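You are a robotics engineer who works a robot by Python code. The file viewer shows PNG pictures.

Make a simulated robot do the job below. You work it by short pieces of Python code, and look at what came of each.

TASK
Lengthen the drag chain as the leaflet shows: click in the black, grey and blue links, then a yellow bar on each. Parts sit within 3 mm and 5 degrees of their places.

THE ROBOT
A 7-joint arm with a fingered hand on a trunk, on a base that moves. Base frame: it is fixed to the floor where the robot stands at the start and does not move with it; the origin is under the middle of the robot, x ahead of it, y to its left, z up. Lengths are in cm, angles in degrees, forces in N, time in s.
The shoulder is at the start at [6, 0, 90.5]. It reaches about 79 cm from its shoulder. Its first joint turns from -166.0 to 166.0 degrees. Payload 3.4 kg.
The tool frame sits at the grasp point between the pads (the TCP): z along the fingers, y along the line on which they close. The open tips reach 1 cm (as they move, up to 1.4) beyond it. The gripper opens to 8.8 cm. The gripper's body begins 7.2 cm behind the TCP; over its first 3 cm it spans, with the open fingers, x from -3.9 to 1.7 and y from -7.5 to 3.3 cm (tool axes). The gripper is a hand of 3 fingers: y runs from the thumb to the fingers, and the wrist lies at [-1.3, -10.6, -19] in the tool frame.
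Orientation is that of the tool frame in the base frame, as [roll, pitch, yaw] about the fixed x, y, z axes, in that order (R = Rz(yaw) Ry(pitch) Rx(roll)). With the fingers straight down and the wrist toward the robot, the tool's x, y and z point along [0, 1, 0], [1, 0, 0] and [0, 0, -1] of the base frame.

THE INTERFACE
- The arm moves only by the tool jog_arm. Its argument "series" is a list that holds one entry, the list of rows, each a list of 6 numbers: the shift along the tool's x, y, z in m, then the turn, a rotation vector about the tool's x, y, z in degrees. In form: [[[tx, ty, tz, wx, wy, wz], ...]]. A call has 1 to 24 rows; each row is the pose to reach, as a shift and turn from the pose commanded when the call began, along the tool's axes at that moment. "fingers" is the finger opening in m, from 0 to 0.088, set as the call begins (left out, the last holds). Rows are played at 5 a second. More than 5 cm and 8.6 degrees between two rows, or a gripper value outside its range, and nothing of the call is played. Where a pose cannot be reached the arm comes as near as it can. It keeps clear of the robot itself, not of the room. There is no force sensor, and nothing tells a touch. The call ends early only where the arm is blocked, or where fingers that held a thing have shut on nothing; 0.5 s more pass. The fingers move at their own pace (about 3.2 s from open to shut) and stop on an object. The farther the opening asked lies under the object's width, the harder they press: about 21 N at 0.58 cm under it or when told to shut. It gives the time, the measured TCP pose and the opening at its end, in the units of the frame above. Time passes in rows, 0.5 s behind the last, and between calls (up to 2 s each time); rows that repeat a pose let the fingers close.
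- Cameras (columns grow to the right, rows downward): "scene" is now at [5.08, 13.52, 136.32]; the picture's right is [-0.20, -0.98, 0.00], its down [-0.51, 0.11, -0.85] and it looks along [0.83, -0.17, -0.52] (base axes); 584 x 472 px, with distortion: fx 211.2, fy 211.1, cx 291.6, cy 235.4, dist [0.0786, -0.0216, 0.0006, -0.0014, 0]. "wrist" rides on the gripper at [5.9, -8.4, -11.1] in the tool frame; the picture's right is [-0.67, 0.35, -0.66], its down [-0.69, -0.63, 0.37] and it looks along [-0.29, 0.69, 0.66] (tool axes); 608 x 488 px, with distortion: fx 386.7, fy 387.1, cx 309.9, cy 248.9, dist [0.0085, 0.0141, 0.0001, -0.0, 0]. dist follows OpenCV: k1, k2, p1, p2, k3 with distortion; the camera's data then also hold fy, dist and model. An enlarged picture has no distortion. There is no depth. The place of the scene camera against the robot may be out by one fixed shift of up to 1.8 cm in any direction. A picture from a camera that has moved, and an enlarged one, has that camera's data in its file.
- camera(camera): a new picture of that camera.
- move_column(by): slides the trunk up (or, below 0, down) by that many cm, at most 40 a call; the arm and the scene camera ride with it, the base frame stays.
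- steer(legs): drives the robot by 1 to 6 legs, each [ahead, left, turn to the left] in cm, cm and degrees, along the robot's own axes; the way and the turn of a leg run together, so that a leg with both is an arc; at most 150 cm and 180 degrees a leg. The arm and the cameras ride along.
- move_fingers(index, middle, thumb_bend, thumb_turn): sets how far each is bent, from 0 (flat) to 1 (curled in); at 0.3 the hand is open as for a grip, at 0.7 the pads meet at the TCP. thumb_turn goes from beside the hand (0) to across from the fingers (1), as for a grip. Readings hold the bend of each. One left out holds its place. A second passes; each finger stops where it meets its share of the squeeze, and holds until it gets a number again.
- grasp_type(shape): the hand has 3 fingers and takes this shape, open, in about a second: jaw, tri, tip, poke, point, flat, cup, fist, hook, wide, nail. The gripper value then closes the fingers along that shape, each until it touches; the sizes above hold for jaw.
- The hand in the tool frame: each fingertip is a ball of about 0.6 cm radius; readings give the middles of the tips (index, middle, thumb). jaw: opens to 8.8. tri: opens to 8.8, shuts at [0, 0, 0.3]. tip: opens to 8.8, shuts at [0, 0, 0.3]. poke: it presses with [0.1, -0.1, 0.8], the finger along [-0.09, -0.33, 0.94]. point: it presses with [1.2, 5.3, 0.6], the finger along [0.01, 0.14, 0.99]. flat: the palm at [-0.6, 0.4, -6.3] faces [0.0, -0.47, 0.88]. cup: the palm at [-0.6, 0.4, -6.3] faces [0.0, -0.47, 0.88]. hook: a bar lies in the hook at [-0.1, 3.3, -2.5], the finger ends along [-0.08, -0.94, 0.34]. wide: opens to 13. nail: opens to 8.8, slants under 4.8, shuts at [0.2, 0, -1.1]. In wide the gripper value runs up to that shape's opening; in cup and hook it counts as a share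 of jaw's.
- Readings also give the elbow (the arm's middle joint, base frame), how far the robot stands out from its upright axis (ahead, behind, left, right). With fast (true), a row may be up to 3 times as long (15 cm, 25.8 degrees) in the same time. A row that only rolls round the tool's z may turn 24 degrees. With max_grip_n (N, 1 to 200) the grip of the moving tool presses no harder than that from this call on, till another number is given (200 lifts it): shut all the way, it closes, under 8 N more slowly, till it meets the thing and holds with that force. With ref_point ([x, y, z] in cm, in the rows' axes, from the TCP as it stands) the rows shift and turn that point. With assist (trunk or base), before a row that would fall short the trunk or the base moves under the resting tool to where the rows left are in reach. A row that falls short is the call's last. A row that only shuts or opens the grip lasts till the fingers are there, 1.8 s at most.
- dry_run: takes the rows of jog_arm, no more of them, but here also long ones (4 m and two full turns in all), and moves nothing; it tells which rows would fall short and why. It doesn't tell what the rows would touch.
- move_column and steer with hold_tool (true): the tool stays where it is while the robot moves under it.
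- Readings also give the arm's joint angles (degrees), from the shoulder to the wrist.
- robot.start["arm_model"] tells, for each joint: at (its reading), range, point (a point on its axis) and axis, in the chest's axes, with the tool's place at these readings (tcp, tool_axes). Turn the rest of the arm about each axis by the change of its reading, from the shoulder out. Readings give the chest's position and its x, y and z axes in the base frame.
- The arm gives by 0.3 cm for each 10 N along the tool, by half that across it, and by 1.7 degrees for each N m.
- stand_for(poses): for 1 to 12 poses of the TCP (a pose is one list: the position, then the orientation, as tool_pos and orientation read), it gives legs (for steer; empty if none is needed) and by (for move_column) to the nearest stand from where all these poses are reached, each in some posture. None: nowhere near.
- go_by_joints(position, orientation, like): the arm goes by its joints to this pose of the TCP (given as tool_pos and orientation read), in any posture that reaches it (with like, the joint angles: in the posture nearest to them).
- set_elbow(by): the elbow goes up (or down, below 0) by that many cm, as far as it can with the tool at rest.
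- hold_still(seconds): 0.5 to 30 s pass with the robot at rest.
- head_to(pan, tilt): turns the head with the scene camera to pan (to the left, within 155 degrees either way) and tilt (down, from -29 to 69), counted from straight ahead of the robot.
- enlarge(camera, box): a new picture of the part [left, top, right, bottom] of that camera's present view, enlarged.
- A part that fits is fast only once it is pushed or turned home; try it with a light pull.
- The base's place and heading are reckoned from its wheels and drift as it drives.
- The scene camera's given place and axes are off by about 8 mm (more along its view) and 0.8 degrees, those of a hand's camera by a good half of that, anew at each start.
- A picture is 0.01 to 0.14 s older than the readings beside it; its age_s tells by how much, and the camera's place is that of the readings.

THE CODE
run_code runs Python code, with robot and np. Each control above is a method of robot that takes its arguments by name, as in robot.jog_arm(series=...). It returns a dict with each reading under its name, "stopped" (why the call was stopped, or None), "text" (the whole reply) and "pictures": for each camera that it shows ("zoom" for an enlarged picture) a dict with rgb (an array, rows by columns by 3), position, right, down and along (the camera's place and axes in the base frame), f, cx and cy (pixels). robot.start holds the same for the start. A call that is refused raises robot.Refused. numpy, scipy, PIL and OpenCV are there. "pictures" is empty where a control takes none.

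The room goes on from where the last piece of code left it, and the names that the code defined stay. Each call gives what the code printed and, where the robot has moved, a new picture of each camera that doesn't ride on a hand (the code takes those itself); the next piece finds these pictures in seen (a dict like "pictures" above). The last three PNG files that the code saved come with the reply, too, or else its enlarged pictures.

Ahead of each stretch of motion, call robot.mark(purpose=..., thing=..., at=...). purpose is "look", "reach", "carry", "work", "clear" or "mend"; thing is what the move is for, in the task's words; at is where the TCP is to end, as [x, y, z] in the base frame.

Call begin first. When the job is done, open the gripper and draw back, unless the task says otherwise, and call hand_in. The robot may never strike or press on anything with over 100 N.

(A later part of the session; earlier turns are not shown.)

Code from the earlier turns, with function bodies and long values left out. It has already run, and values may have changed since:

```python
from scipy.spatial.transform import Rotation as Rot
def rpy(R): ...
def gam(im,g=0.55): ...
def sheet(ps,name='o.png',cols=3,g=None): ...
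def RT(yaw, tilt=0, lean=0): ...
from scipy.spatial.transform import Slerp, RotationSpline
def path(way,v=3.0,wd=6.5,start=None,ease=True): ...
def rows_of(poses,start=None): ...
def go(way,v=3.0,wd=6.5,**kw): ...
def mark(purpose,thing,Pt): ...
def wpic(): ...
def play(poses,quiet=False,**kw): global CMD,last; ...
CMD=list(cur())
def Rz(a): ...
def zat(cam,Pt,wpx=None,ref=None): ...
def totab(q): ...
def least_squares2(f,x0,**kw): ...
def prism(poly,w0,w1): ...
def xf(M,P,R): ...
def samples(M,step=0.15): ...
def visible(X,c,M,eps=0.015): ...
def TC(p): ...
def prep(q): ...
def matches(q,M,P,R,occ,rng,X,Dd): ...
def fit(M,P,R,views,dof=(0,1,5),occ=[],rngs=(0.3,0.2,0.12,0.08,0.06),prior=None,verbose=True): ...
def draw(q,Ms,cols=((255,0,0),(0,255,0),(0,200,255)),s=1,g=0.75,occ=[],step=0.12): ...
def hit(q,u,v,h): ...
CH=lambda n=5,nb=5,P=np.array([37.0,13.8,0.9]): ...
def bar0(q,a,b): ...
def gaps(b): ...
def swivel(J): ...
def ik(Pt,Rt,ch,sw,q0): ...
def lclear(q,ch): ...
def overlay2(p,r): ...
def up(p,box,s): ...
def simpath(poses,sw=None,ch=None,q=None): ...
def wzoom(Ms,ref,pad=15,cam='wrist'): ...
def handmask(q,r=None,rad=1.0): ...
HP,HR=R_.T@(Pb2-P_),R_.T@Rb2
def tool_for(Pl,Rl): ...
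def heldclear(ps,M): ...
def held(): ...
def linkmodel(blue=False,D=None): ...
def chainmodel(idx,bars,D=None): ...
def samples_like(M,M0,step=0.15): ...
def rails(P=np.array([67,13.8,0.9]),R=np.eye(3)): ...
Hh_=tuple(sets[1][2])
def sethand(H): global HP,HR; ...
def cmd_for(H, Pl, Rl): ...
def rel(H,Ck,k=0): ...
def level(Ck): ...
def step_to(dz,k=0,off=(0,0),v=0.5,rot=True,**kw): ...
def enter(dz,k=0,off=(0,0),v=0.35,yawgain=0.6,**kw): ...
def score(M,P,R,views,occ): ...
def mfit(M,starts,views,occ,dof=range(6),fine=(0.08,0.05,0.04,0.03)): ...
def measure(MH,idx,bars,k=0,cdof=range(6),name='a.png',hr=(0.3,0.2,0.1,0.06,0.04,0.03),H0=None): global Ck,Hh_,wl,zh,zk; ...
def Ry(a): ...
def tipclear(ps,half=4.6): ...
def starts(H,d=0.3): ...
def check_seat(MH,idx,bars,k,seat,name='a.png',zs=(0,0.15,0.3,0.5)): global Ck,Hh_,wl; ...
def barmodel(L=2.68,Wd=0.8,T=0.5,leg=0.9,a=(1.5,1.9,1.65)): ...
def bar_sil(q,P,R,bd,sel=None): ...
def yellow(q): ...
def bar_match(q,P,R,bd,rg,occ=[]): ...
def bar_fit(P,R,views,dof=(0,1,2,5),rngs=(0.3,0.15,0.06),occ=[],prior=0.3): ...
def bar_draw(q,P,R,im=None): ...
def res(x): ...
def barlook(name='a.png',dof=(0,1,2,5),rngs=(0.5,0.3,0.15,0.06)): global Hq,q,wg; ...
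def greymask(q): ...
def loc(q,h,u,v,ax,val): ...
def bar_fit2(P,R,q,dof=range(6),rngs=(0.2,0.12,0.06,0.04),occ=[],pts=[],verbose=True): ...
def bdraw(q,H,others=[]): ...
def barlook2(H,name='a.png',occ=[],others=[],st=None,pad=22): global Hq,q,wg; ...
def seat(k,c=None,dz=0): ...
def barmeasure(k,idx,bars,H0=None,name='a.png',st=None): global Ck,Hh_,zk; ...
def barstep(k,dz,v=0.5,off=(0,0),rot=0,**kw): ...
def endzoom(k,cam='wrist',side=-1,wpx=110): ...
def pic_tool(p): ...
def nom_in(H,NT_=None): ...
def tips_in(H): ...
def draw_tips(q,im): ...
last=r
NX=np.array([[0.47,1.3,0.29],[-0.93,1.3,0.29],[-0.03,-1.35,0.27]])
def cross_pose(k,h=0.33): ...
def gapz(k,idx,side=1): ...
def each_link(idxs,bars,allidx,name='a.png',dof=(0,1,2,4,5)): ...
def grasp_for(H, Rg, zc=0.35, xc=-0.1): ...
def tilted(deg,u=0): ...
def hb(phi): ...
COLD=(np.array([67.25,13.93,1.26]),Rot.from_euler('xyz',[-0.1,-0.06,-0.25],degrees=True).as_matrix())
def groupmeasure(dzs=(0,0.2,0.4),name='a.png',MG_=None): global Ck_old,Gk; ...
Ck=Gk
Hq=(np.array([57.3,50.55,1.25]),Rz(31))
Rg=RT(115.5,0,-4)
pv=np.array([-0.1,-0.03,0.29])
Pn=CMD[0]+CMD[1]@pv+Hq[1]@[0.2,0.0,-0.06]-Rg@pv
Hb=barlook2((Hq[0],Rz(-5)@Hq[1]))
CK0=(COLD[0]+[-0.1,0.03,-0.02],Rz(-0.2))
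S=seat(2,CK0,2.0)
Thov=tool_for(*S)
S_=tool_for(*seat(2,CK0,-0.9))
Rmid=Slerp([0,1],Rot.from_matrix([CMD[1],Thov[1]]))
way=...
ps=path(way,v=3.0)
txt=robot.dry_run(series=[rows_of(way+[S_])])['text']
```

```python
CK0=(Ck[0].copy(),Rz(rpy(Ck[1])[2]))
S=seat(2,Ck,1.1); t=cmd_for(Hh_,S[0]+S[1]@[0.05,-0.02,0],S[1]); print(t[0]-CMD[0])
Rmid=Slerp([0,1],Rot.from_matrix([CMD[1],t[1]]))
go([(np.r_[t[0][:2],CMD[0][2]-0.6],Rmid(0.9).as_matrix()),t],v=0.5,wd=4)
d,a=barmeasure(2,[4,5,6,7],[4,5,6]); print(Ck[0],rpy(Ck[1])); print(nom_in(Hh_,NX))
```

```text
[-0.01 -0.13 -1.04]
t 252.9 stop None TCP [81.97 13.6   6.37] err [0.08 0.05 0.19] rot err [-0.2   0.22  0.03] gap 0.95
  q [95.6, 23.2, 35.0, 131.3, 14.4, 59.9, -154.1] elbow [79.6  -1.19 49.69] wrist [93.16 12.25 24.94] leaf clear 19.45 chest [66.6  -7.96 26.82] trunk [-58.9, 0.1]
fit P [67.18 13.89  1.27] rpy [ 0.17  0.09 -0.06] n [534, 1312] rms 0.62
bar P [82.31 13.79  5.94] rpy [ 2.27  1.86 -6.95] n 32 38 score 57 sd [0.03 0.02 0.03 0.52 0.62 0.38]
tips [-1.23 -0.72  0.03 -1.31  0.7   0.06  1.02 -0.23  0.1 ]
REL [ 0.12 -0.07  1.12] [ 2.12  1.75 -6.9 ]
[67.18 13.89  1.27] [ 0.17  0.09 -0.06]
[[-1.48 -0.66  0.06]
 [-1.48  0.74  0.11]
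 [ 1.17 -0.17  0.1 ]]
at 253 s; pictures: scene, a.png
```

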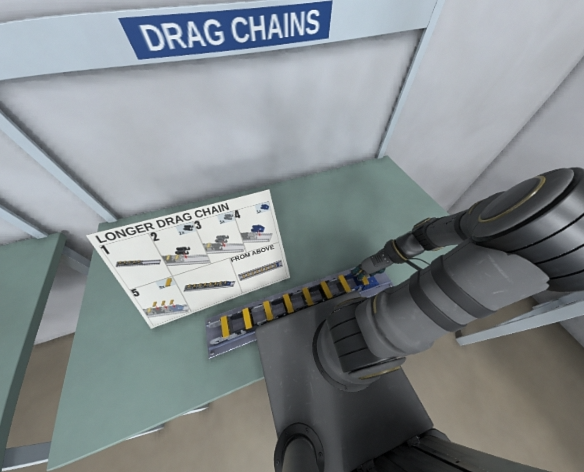

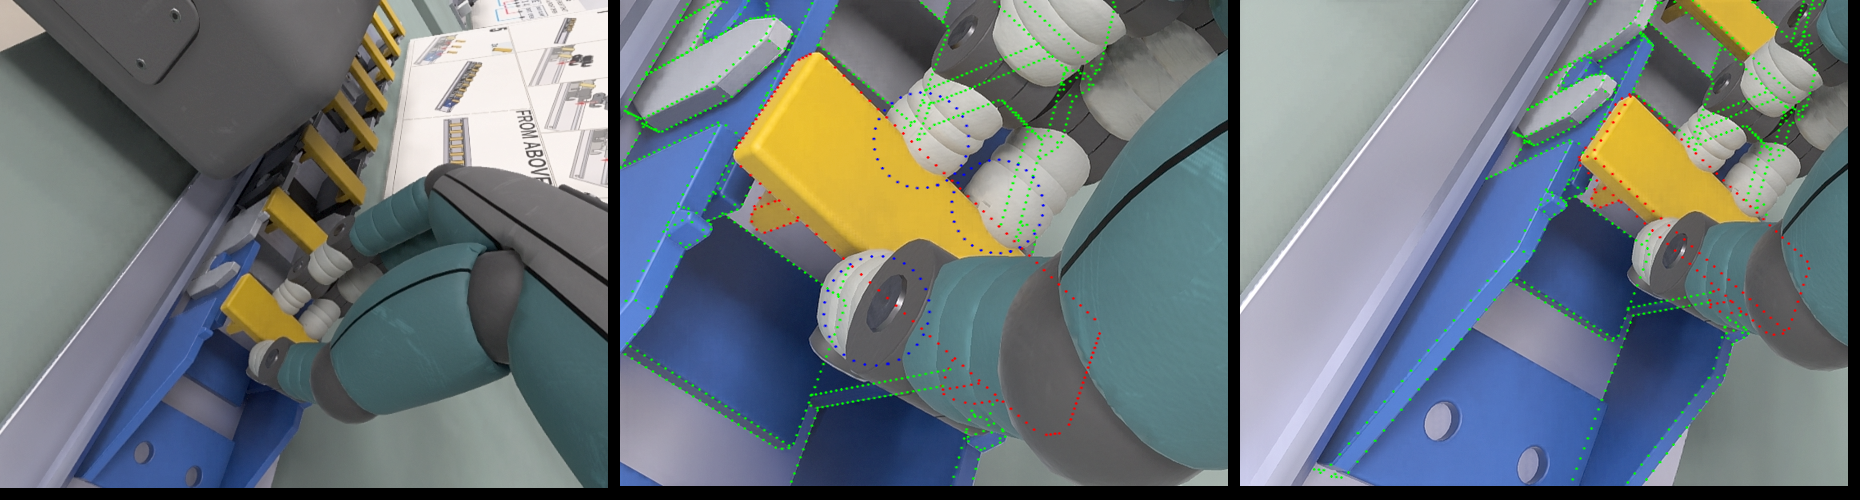

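```python
d,a=barmeasure(2,[4,5,6,7],[4,5,6]); print(last['fingertips'],last['bend']); print(rpy(HR),HP)
z2=zat('scene',seat(2,Ck,1)[0],30); sheet([gam(z2['rgb'],.8)],'b.png')
```

```text
fit P [67.18 13.89  1.27] rpy [ 0.16  0.08 -0.06] n [523, 1303] rms 0.60
bar P [82.31 13.79  5.95] rpy [ 2.49  1.92 -7.04] n 32 36 score 59 sd [0.03 0.02 0.03 0.51 0.62 0.39]
tips [-1.24 -0.72  0.02 -1.31  0.7   0.04  1.02 -0.23  0.09]
REL [ 0.12 -0.07  1.13] [ 2.34  1.82 -6.98]
[[0.53, 1.05, 0.32], [-0.89, 1.13, 0.34], [0.03, -1.2, 0.27]] [0.66, 0.66, 0.65, 1.0]
[178.29  -0.13 -90.11] [-0.2  -0.33  0.43]
at 253 s; pictures: a.png, b.png
```

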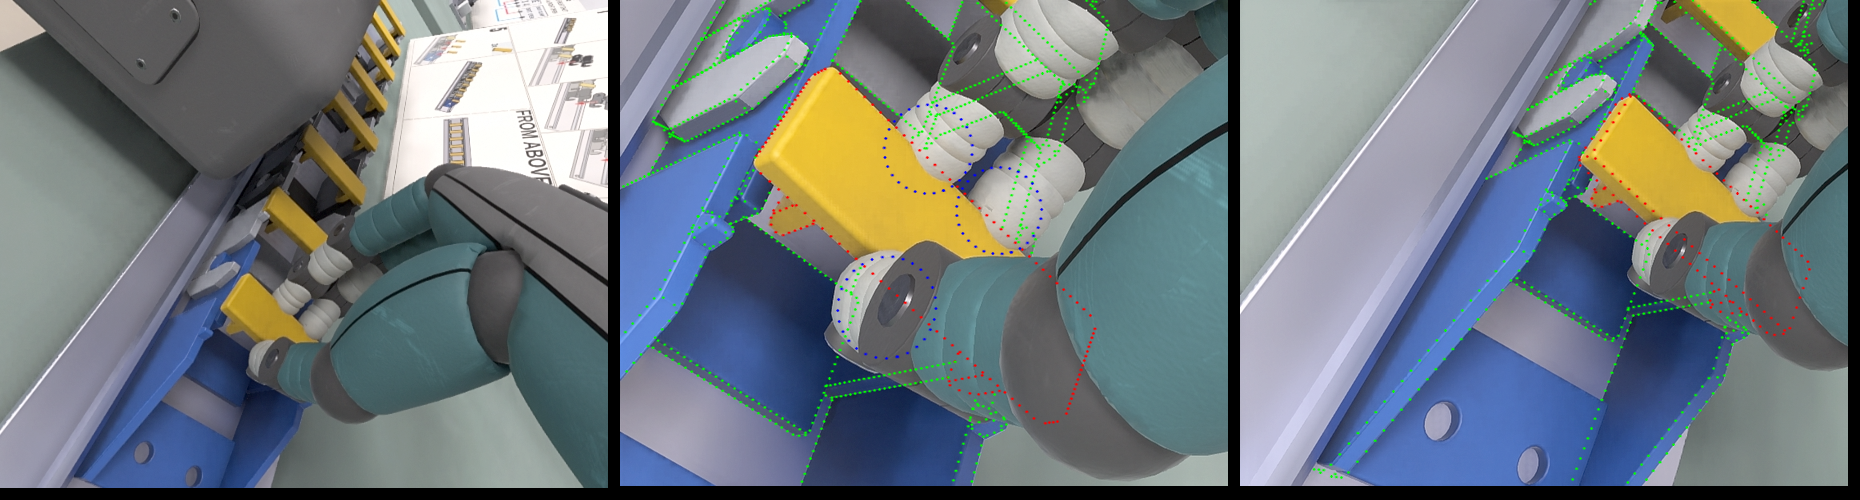

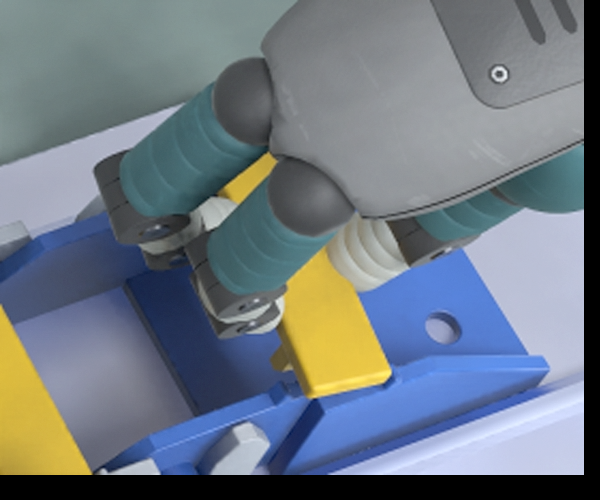

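```python
S=seat(2,Ck,0.72); Q=Rot.from_rotvec(Rot.from_matrix(S[1]@Hh_[1].T).as_rotvec()*[0.7,0.7,1.0]).as_matrix()
t=cmd_for(Hh_,S[0]+S[1]@[0.05,-0.01,0],Q@Hh_[1]); print(t[0]-CMD[0])
go([(np.r_[t[0][:2],CMD[0][2]-0.08],t[1]),t],v=0.35,wd=3.5)
d,a=barmeasure(2,[4,5,6,7],[4,5,6]); print(Ck[0],rpy(Ck[1])); print(nom_in(Hh_,NX))
```

```text
[-0.05  0.02 -0.41]
t 254.4 stop None TCP [82.   13.68  5.87] err [0.15 0.1  0.1 ] rot err [-0.3  -0.01 -0.28] gap 1.03
  q [92.1, 24.5, 35.0, 129.9, 9.6, 60.5, -153.2] elbow [80.04 -0.42 49.39] wrist [92.79 14.08 24.8 ] leaf clear 19.23 chest [66.6  -7.96 26.82] trunk [-58.9, 0.1]
fit P [67.11 13.95  1.24] rpy [ 0.09  0.02 -0.02] n [546, 1313] rms 0.64
bar P [82.19 13.94  5.54] rpy [ 0.71 -0.5  -0.07] n 32 40 score 61 sd [0.03 0.01 0.03 0.52 0.62 0.35]
tips [-1.23 -0.74  0.05 -1.3   0.68  0.08  1.   -0.23  0.11]
REL [ 0.08 -0.01  0.73] [ 0.62 -0.52 -0.05]
[67.11 13.95  1.24] [ 0.09  0.02 -0.02]
[[-1.48 -0.68  0.09]
 [-1.47  0.72  0.13]
 [ 1.17 -0.2   0.09]]
at 254 s; pictures: scene, a.png
```

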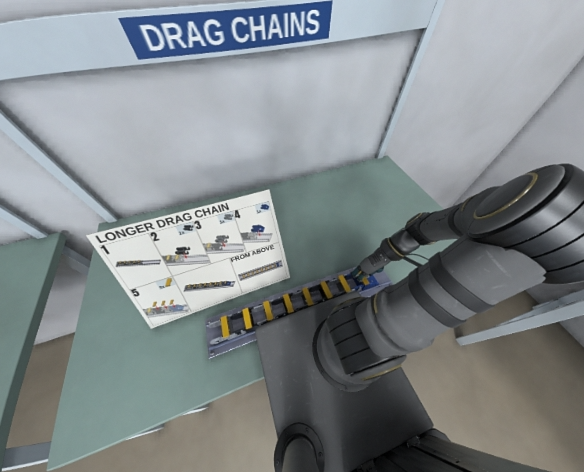

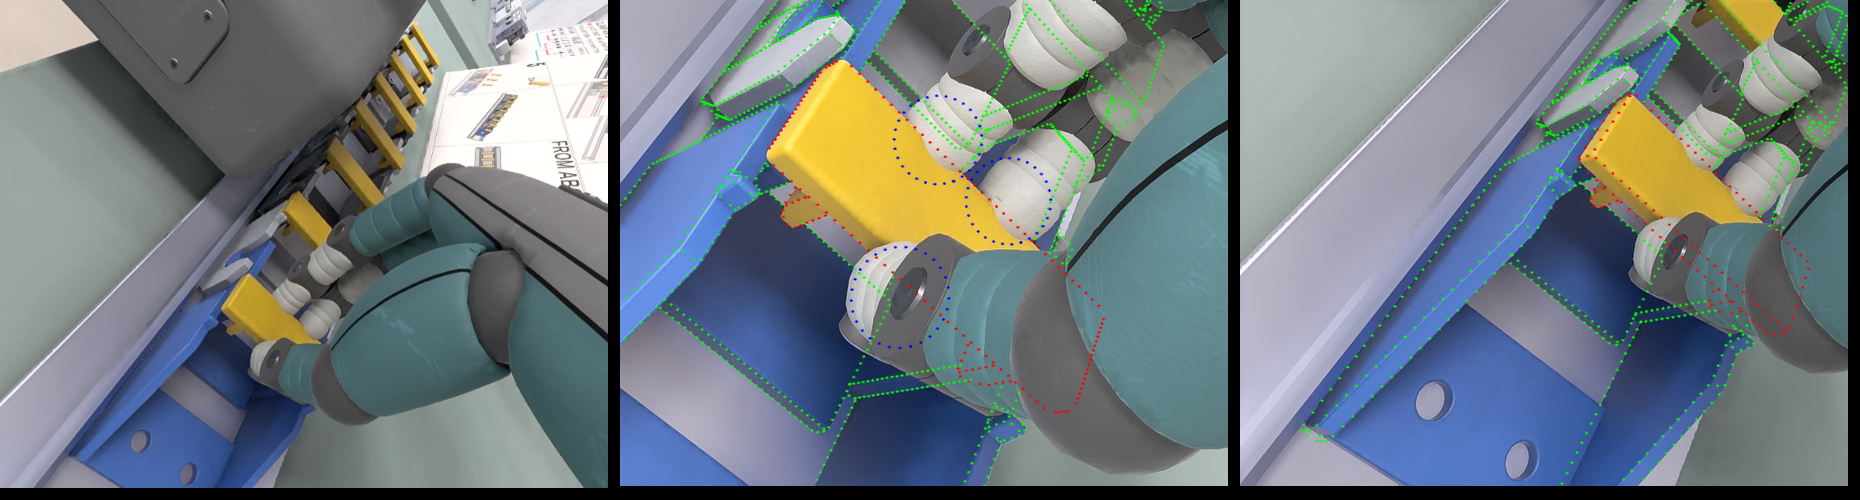

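```python
Pc=CMD[0]+[-0.02,0,-0.46]; Rc=CMD[1].copy()
mark('work','yellow bar',Pc+[0,0,-0.2])
play([(Pc+[0,0,-z],Rc) for z in (-0.3,-0.05,0.25,0.55,0.8,0.92,0.92)])
d,a=barmeasure(2,[4,5,6,7],[4,5,6],H0=seat(2,Ck,0.15)); print(Ck[0],rpy(Ck[1])); print(nom_in(seat(2,Ck),NX))
i0=gapz(2,[4,5,6,7],side=-1); sheet([i0],'b.png')
```

```text
t 256.4 stop None TCP [82.09 13.75  4.39] err [0.27 0.18 0.  ] rot err [-0.1  -0.01 -0.28] gap 1.07
  q [91.1, 27.7, 33.7, 129.6, 8.1, 57.7, -153.0] elbow [81.36 -0.26 48.55] wrist [92.86 14.03 23.24] leaf clear 18.86 chest [66.66 -7.96 26.79] trunk [-58.9, 0.1]
fit P [67.12 14.07  1.33] rpy [ 0.07 -0.01 -0.09] n [473, 1184] rms 0.64
bar P [82.21 14.03  5.02] rpy [ 1.13 -1.12 -0.27] n 29 42 score 57 sd [0.03 0.02 0.03 0.53 1.24 0.49]
tips [-0.94 -0.71 -0.74 -0.95  0.58 -0.88  0.79 -0.27 -0.76]
REL [ 0.09 -0.01  0.13] [ 1.06 -1.11 -0.18]
[67.12 14.07  1.33] [ 0.07 -0.01 -0.09]
[[-1.32 -0.72 -0.82]
 [-1.31  0.68 -0.75]
 [ 1.34 -0.24 -0.79]]
bar offset (y,z only) [ 0.    0.01 -0.02] score 28
at 256 s; pictures: scene, a.png, b.png
```

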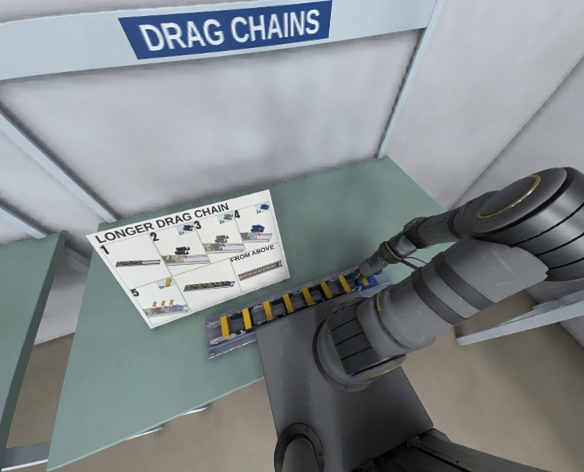

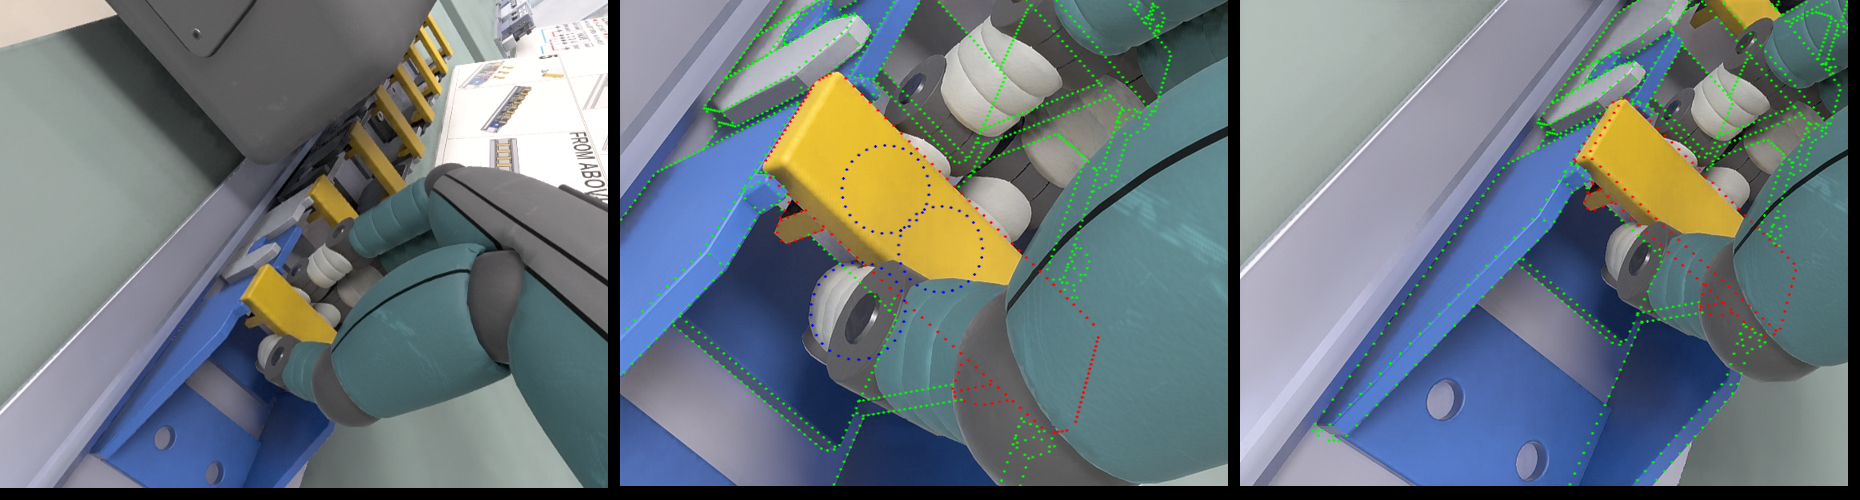

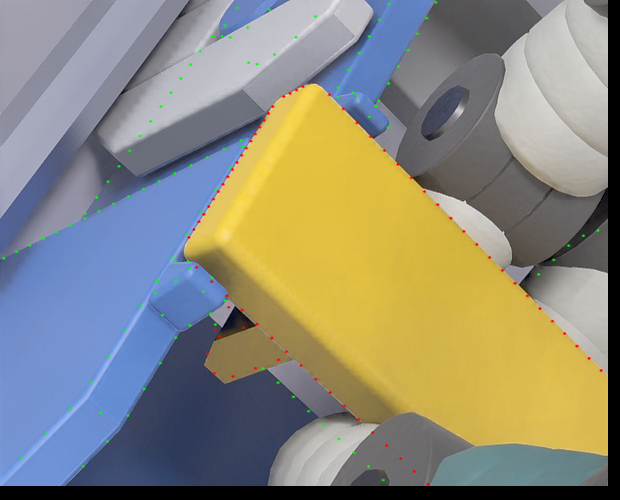

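```python
MG3=chainmodel([5,6,7],[5,6,7])
groupmeasure(dzs=(-0.1,0.1,0.3),name='c.png',MG_=MG3)
play([tuple(CMD)]*1,fingers=0.026)
groupmeasure(dzs=(-0.1,0.1,0.3),name='a.png',MG_=MG3); wg=wpic(); Ck=Gk
print(nom_in(seat(2,Gk),NX)); print(tips_in(seat(2,Gk))); i1=gapz(2,[4,5,6,7],side=-1); sheet([i0,i1],'b.png')
```

```text
group [67.12 14.07  1.33] [-0.01  0.05 -0.08] [699, 715, 1493, 1492, 1493, 1492]
old [67.23 14.07  1.35] [-0.08  0.04 -0.25] [1649, 1650, 848, 1650, 1046]
REL pin [-0.12 -0.01 -0.02] grip [-0.12  0.02 -0.03] tail [-0.12  0.05 -0.03] rpy [0.07 0.01 0.17]
t 257.5 stop None TCP [81.84 13.56  4.5 ] err [ 0.01 -0.01  0.11] rot err [-0.2   0.09 -0.28] gap 2.68
  q [91.2, 27.5, 33.8, 129.8, 8.2, 57.9, -153.0] elbow [81.22 -0.28 48.64] wrist [92.73 13.99 23.33] leaf clear 18.79 chest [66.6  -7.96 26.82] trunk [-58.9, 0.1]
group [67.11 13.96  1.21] [-0.06  0.16 -0.12] [1456, 1456, 1456, 1456, 1456, 1456]
old [67.24 13.97  1.23] [-0.12 -0.07 -0.3 ] [1665, 1665, 1665, 1665, 1665]
REL pin [-0.13 -0.01 -0.02] grip [-0.13  0.02 -0.06] tail [-0.13  0.06 -0.11] rpy [0.05 0.24 0.18]
[[-1.47 -0.77 -0.66]
 [-1.46  0.63 -0.59]
 [ 1.19 -0.28 -0.62]]
[[-1.9  -0.78 -0.64]
 [-1.97  0.7  -0.6 ]
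 [ 1.87 -0.17 -0.55]]
bar offset (y,z only) [ 0.    0.01 -0.03] score 28
at 258 s; pictures: scene, c.png, a.png, b.png
```

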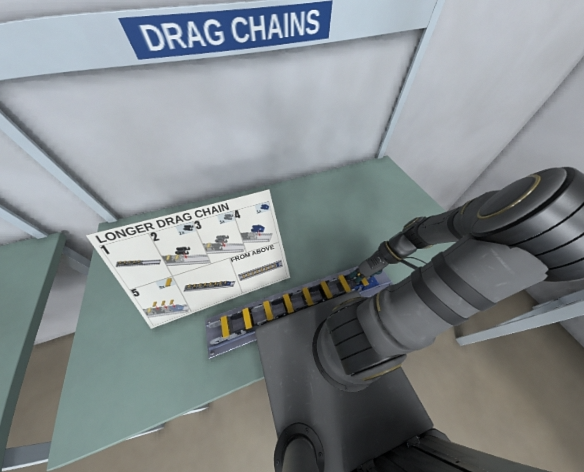

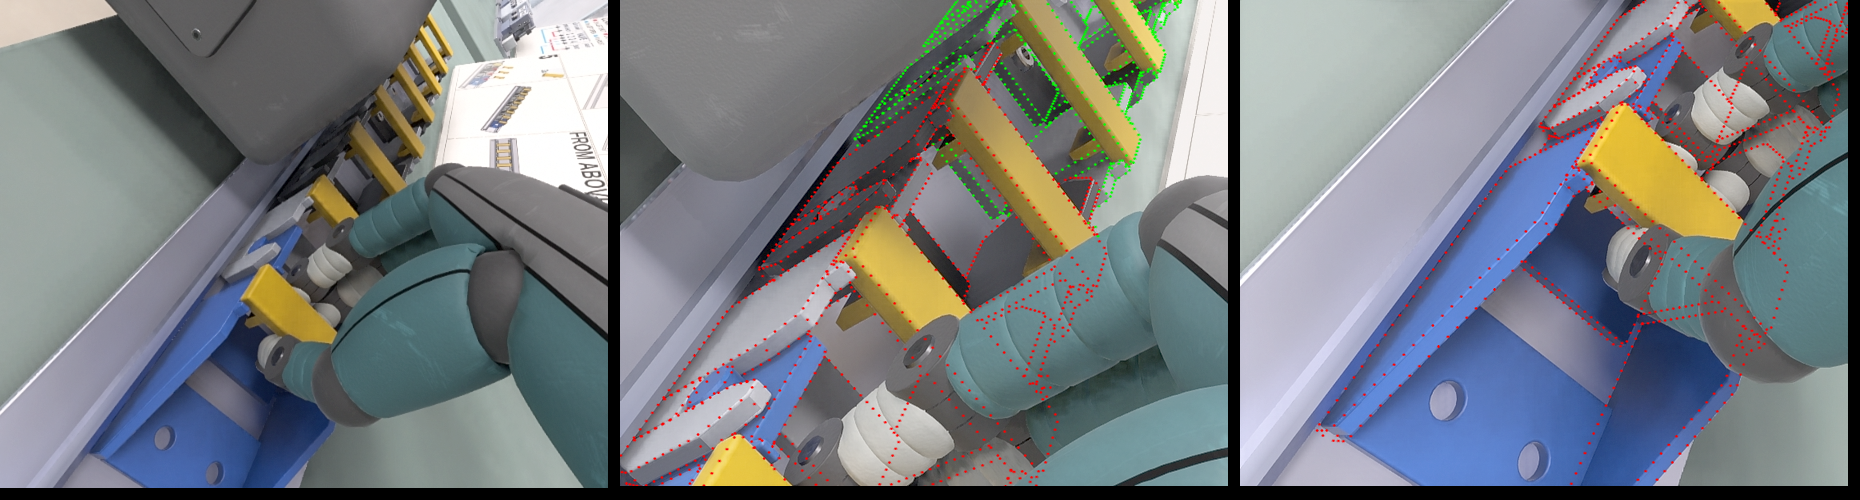

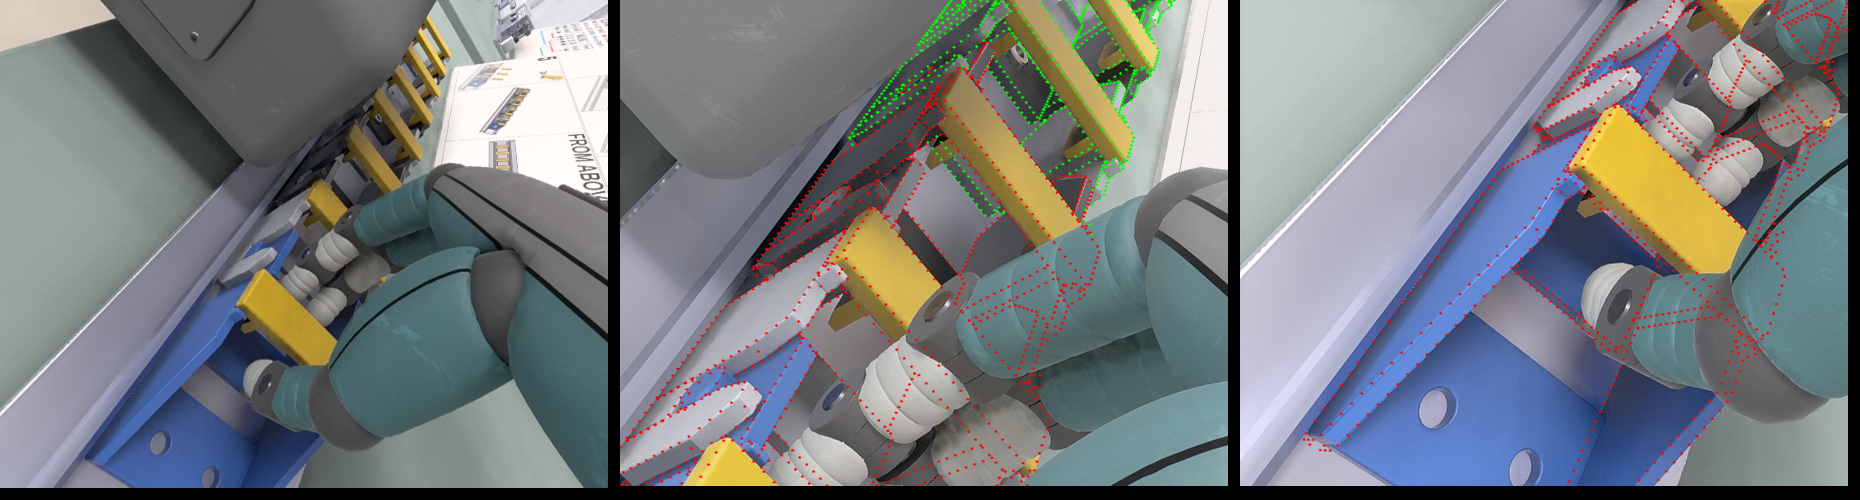

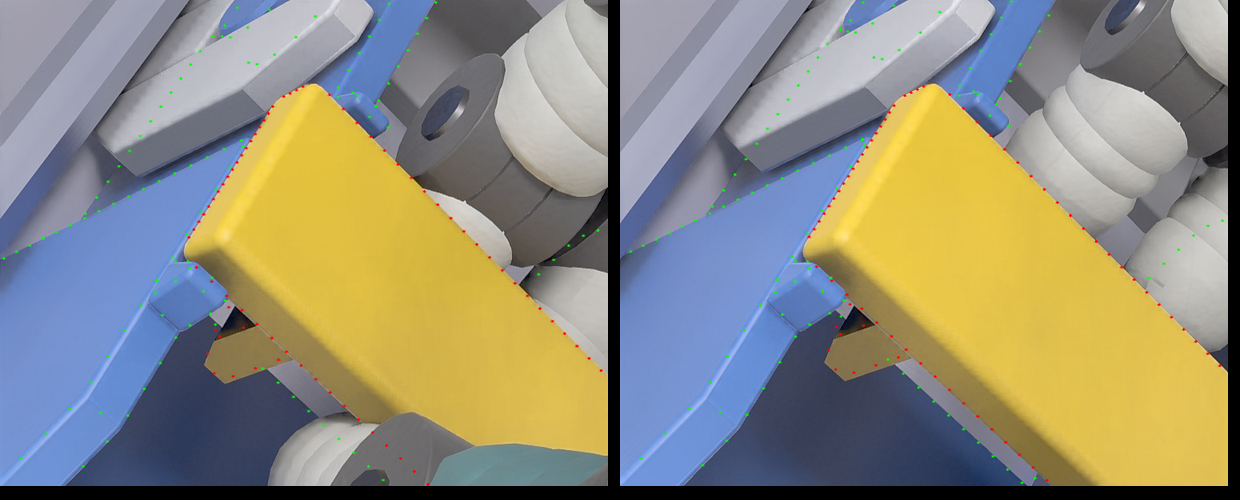

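```python
Pw=CMD[0]+[0.03,0.08,0.82]; Rc=CMD[1].copy()
mark('work','yellow bar',Pw+[0,0,0.22])
go([(Pw,Rc)],v=0.5)
groupmeasure(dzs=(-0.1,0.1),name='a.png',MG_=MG3); wg=wpic(); Ck=Gk
n_=nom_in(seat(2,Gk),NX); print(n_)
dz=0.2-n_[:,2].mean(); Pw=Pw+[0,0,dz if abs(dz)>0.06 else 0]; print('dz',dz)
play([(Pw,Rc)]*7,fingers=0.0,max_grip_n=4)
groupmeasure(dzs=(-0.1,0.1),name='a.png',MG_=MG3); wg=wpic(); Ck=Gk
print(nom_in(seat(2,Gk),NX)); print(tips_in(seat(2,Gk))); i2=gapz(2,[4,5,6,7],side=-1)
z2=zat('scene',seat(2,Ck,0)[0],30); sheet([gam(z2['rgb'],.8),i2],'b.png')
```

```text
t 258.7 stop None TCP [81.93 13.79  5.27] err [0.07 0.13 0.06] rot err [-0.2   0.09 -0.38] gap 2.39
  q [91.6, 25.7, 34.5, 129.8, 9.1, 59.4, -153.0] elbow [80.52 -0.33 49.1 ] wrist [92.77 14.11 24.23] leaf clear 19.02 chest [66.6  -7.96 26.82] trunk [-58.9, 0.1]
group [67.14 13.92  1.25] [-0.09  0.14 -0.12] [1608, 1608, 1608, 1608]
old [67.17 13.94  1.24] [-0.16  0.01 -0.32] [2158, 2158, 2158, 2158, 2159]
REL pin [-0.02 -0.02  0.01] grip [-0.02  0.01 -0.01] tail [-0.02  0.05 -0.04] rpy [0.07 0.13 0.2 ]
[[-1.45 -0.63  0.23]
 [-1.44  0.76  0.29]
 [ 1.2  -0.16  0.26]]
dz -0.061329826979190316
t 260.8 stop None TCP [81.8  13.7   5.11] err [-0.05  0.05 -0.04] rot err [-0.2   0.09 -0.28] gap 1.23
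  q [91.4, 26.0, 34.4, 129.7, 9.0, 59.2, -152.9] elbow [80.64 -0.3  49.02] wrist [92.77 14.17 24.11] leaf clear 18.97 chest [66.61 -7.97 26.82] trunk [-58.9, 0.1]
group [67.13 13.94  1.23] [-0.05  0.16 -0.14] [1554, 1555, 1554, 1554]
old [67.2  13.96  1.25] [-0.1   0.01 -0.37] [2058, 2058, 2058, 2058, 2058]
REL pin [-0.07 -0.02 -0.01] grip [-0.07  0.02 -0.04] tail [-0.07  0.06 -0.06] rpy [0.05 0.15 0.23]
[[-1.41 -0.61  0.11]
 [-1.4   0.79  0.17]
 [ 1.24 -0.13  0.14]]
[[-1.24 -0.67  0.01]
 [-1.28  0.86  0.16]
 [ 1.18 -0.12  0.25]]
bar offset (y,z only) [ 0.    0.   -0.01] score 30
at 261 s; pictures: scene, a.png, b.png
```

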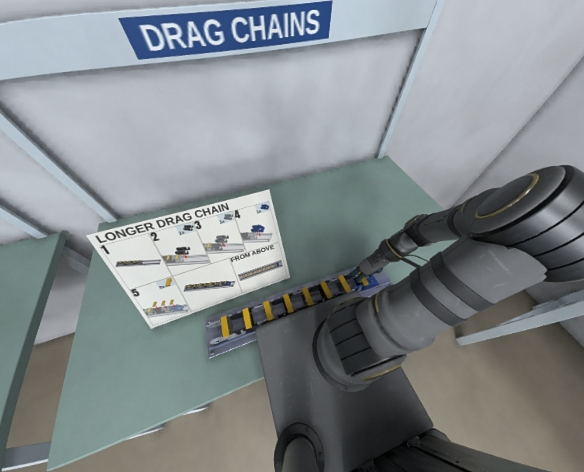

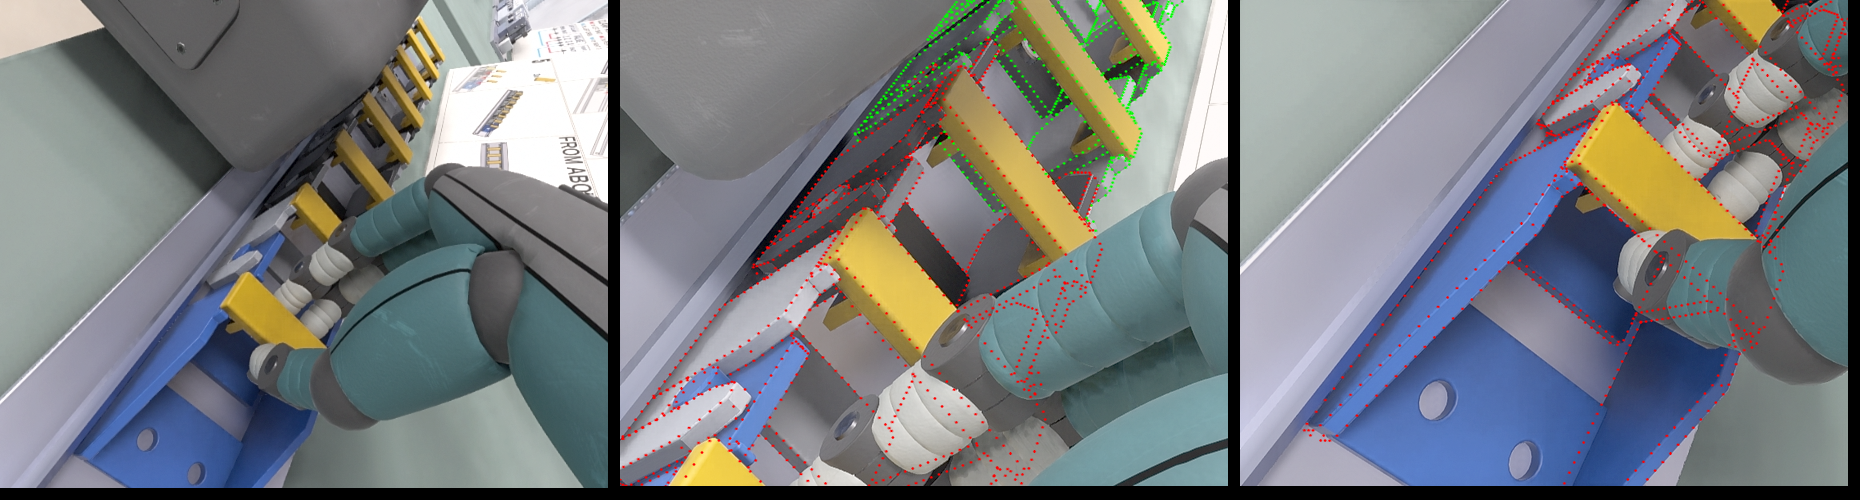

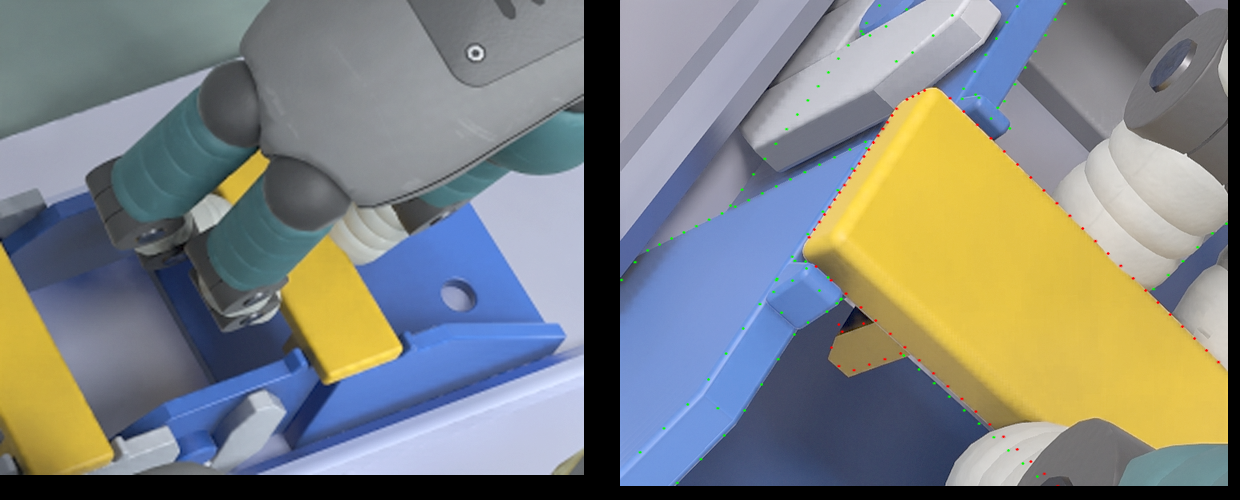

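```python
play([(Pw+[0,0,z],Rc) for z in (0.07,0.14,0.2)])
groupmeasure(dzs=(-0.1,0.1,0.25),name='a.png',MG_=MG3); wg=wpic(); Ck=Gk
print(nom_in(seat(2,Gk),NX)); print(tips_in(seat(2,Gk))); i3=gapz(2,[4,5,6,7],side=-1); sheet([i2,i3],'b.png')
o1=each_link([4,5,6,7],[4,5,6,7],[3,4,5,6,7],name='c.png',dof=(1,2))
```

```text
t 261.5 stop None TCP [81.91 13.74  5.4 ] err [0.05 0.09 0.05] rot err [-0.2   0.09 -0.28] gap 1.23
  q [91.5, 25.8, 34.5, 129.7, 9.1, 59.5, -152.9] elbow [80.55 -0.31 49.06] wrist [92.78 14.17 24.21] leaf clear 18.99 chest [66.6  -7.96 26.81] trunk [-58.9, 0.1]
group [67.18 13.96  1.19] [-0.04  0.04  0.02] [1587, 1587, 1587, 1588, 1587, 1588]
old [67.28 13.99  1.22] [-0.07 -0.02 -0.22] [2171, 2172, 2171, 2172, 2172]
REL pin [-0.1  -0.02 -0.03] grip [-0.1   0.02 -0.04] tail [-0.1   0.07 -0.05] rpy [0.03 0.06 0.25]
[[-1.39 -0.6   0.19]
 [-1.38  0.8   0.25]
 [ 1.26 -0.12  0.22]]
[[-1.23 -0.66  0.1 ]
 [-1.26  0.87  0.24]
 [ 1.2  -0.11  0.33]]
bar offset (y,z only) [ 0.    0.   -0.01] score 32
4 pin [ 0.    0.04 -0.01] next pin [ 0.    0.04 -0.01] rpy [0. 0. 0.] score 212
5 pin [ 0.    0.01 -0.  ] next pin [ 0.    0.01 -0.  ] rpy [0. 0. 0.] score 184
6 pin [-0.   -0.01 -0.  ] next pin [-0.   -0.01 -0.  ] rpy [0. 0. 0.] score 239
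7 pin [-0.   -0.    0.02] next pin [-0.   -0.    0.02] rpy [0. 0. 0.] score 245
at 262 s; pictures: scene, a.png, b.png, c.png
```

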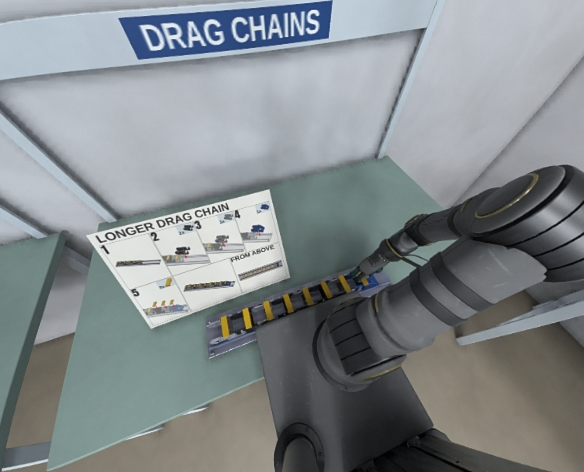

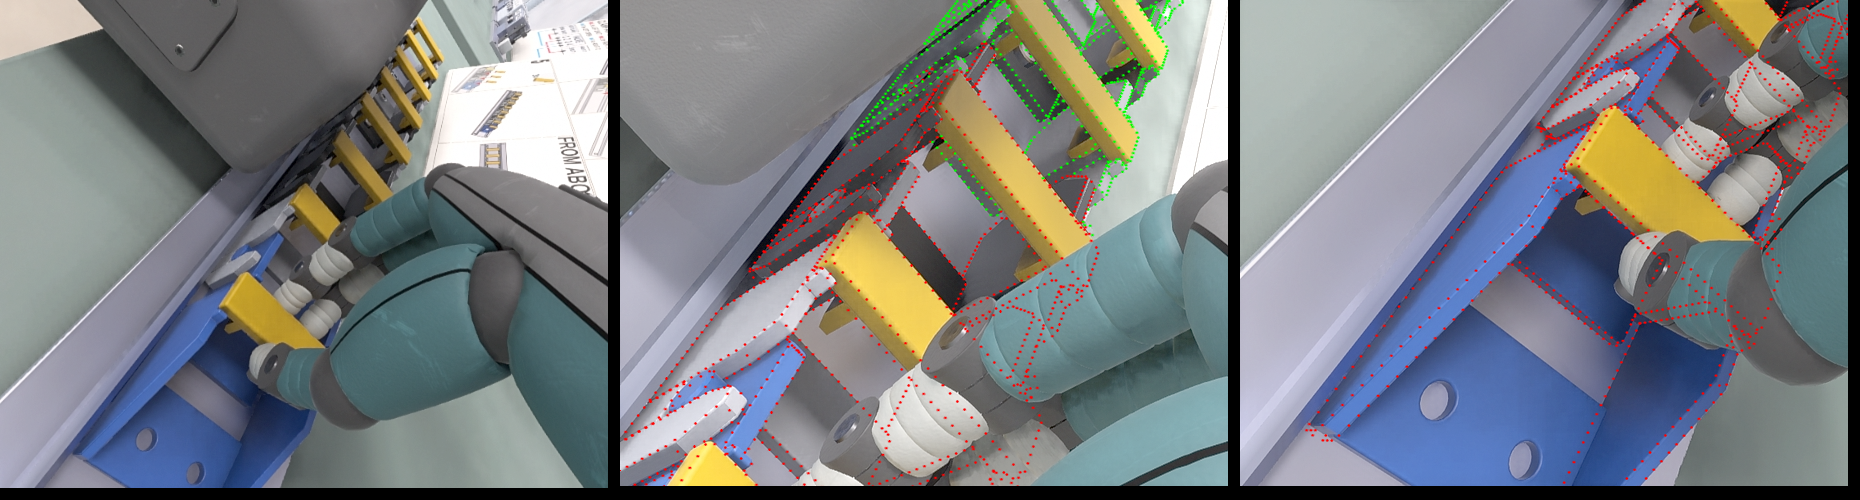

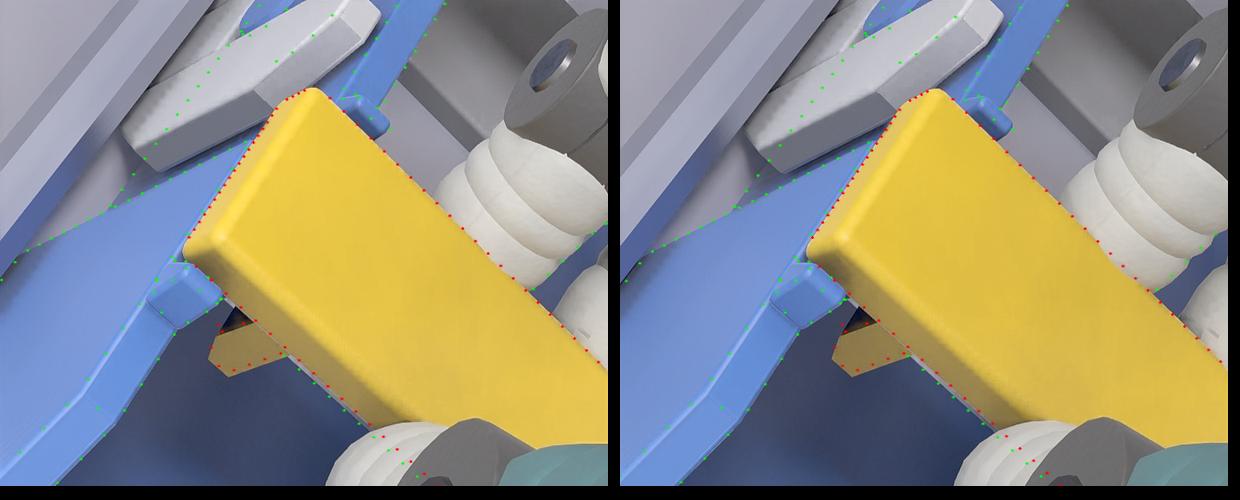

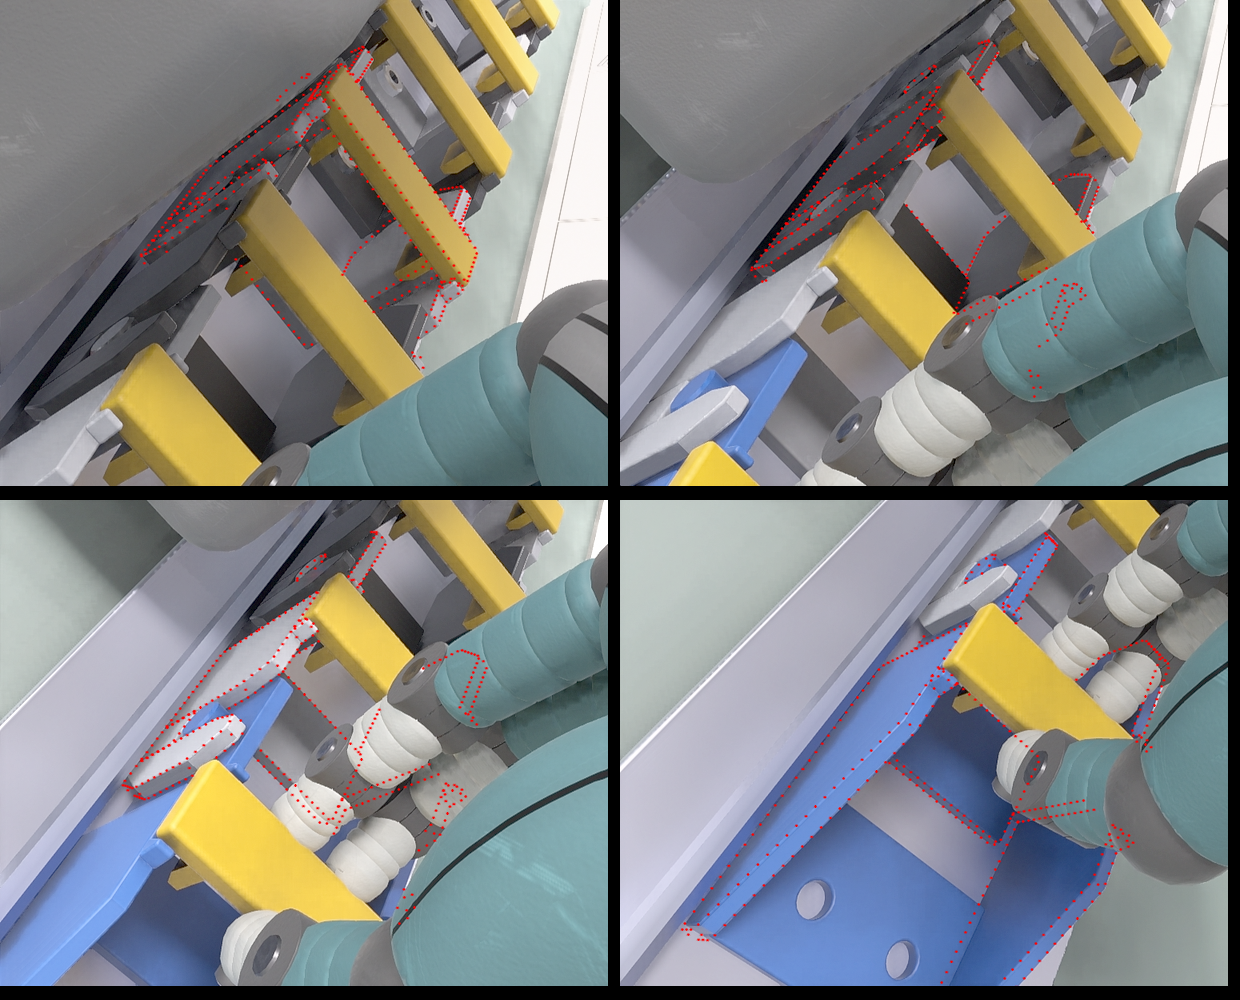

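```python
zs_a=zat('scene',COLD[0]+[16,-2,2],30)
Pend=np.array([91,17,17.]); mark('clear','yellow bar',Pend)
way=[(CMD[0]+[0,0,2.5],CMD[1]),(Pend,RT(88,0,-4))]
print(robot.dry_run(series=[rows_of(way)])['text'])
play([tuple(CMD)],fingers=0.028)
go(way,v=2.5,fingers=0.058)
groupmeasure(dzs=(-0.2,0,0.2),name='a.png',MG_=MG3)
z1=zat('scene',COLD[0]+[7,0,2],90); z2=zat('scene',COLD[0]+[-5,0,2],215)
sheet([gam(z1['rgb'],.8),gam(z2['rgb'],.8)],'b.png')
```

```text
every row is in reach
fingertips at the last pose, as now bent (base frame): [[103.2, -69.7, 101.4], [104.5, -69.1, 101.6], [104.5, -71.8, 101.6]]
t 263.0 stop None TCP [81.96 13.71  5.42] err [0.1  0.05 0.07] rot err [-0.1  -0.01 -0.28] gap 2.71
  q [91.6, 25.5, 34.5, 129.7, 9.2, 59.7, -153.1] elbow [80.45 -0.34 49.15] wrist [92.83 14.12 24.35] leaf clear 19.11 chest [66.61 -7.97 26.82] trunk [-58.9, 0.1]
t 265.2 stop None TCP [90.98 17.28 16.98] err [-0.02  0.28 -0.02] rot err [-0.09  0.2   0.12] gap 5.78
  q [91.2, 23.2, 34.6, 103.7, 10.8, 86.2, -148.3] elbow [79.55 -0.2  49.68] wrist [101.75  16.96  35.91] leaf clear 28.23 chest [66.63 -7.95 26.82] trunk [-58.9, 0.1]
group [67.1  13.99  1.13] [ 0.17 -0.01 -0.13] [3313, 3313, 3313, 3311, 3313, 3310]
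old [67.06 14.03  1.09] [ 0.42 -0.03 -0.22] [3826, 3826, 3826, 3821, 2998]
REL pin [ 0.05 -0.04  0.04] grip [ 0.05 -0.02  0.04] tail [ 0.05 -0.    0.03] rpy [-0.26  0.03  0.09]
at 265 s; pictures: scene, a.png, b.png
```

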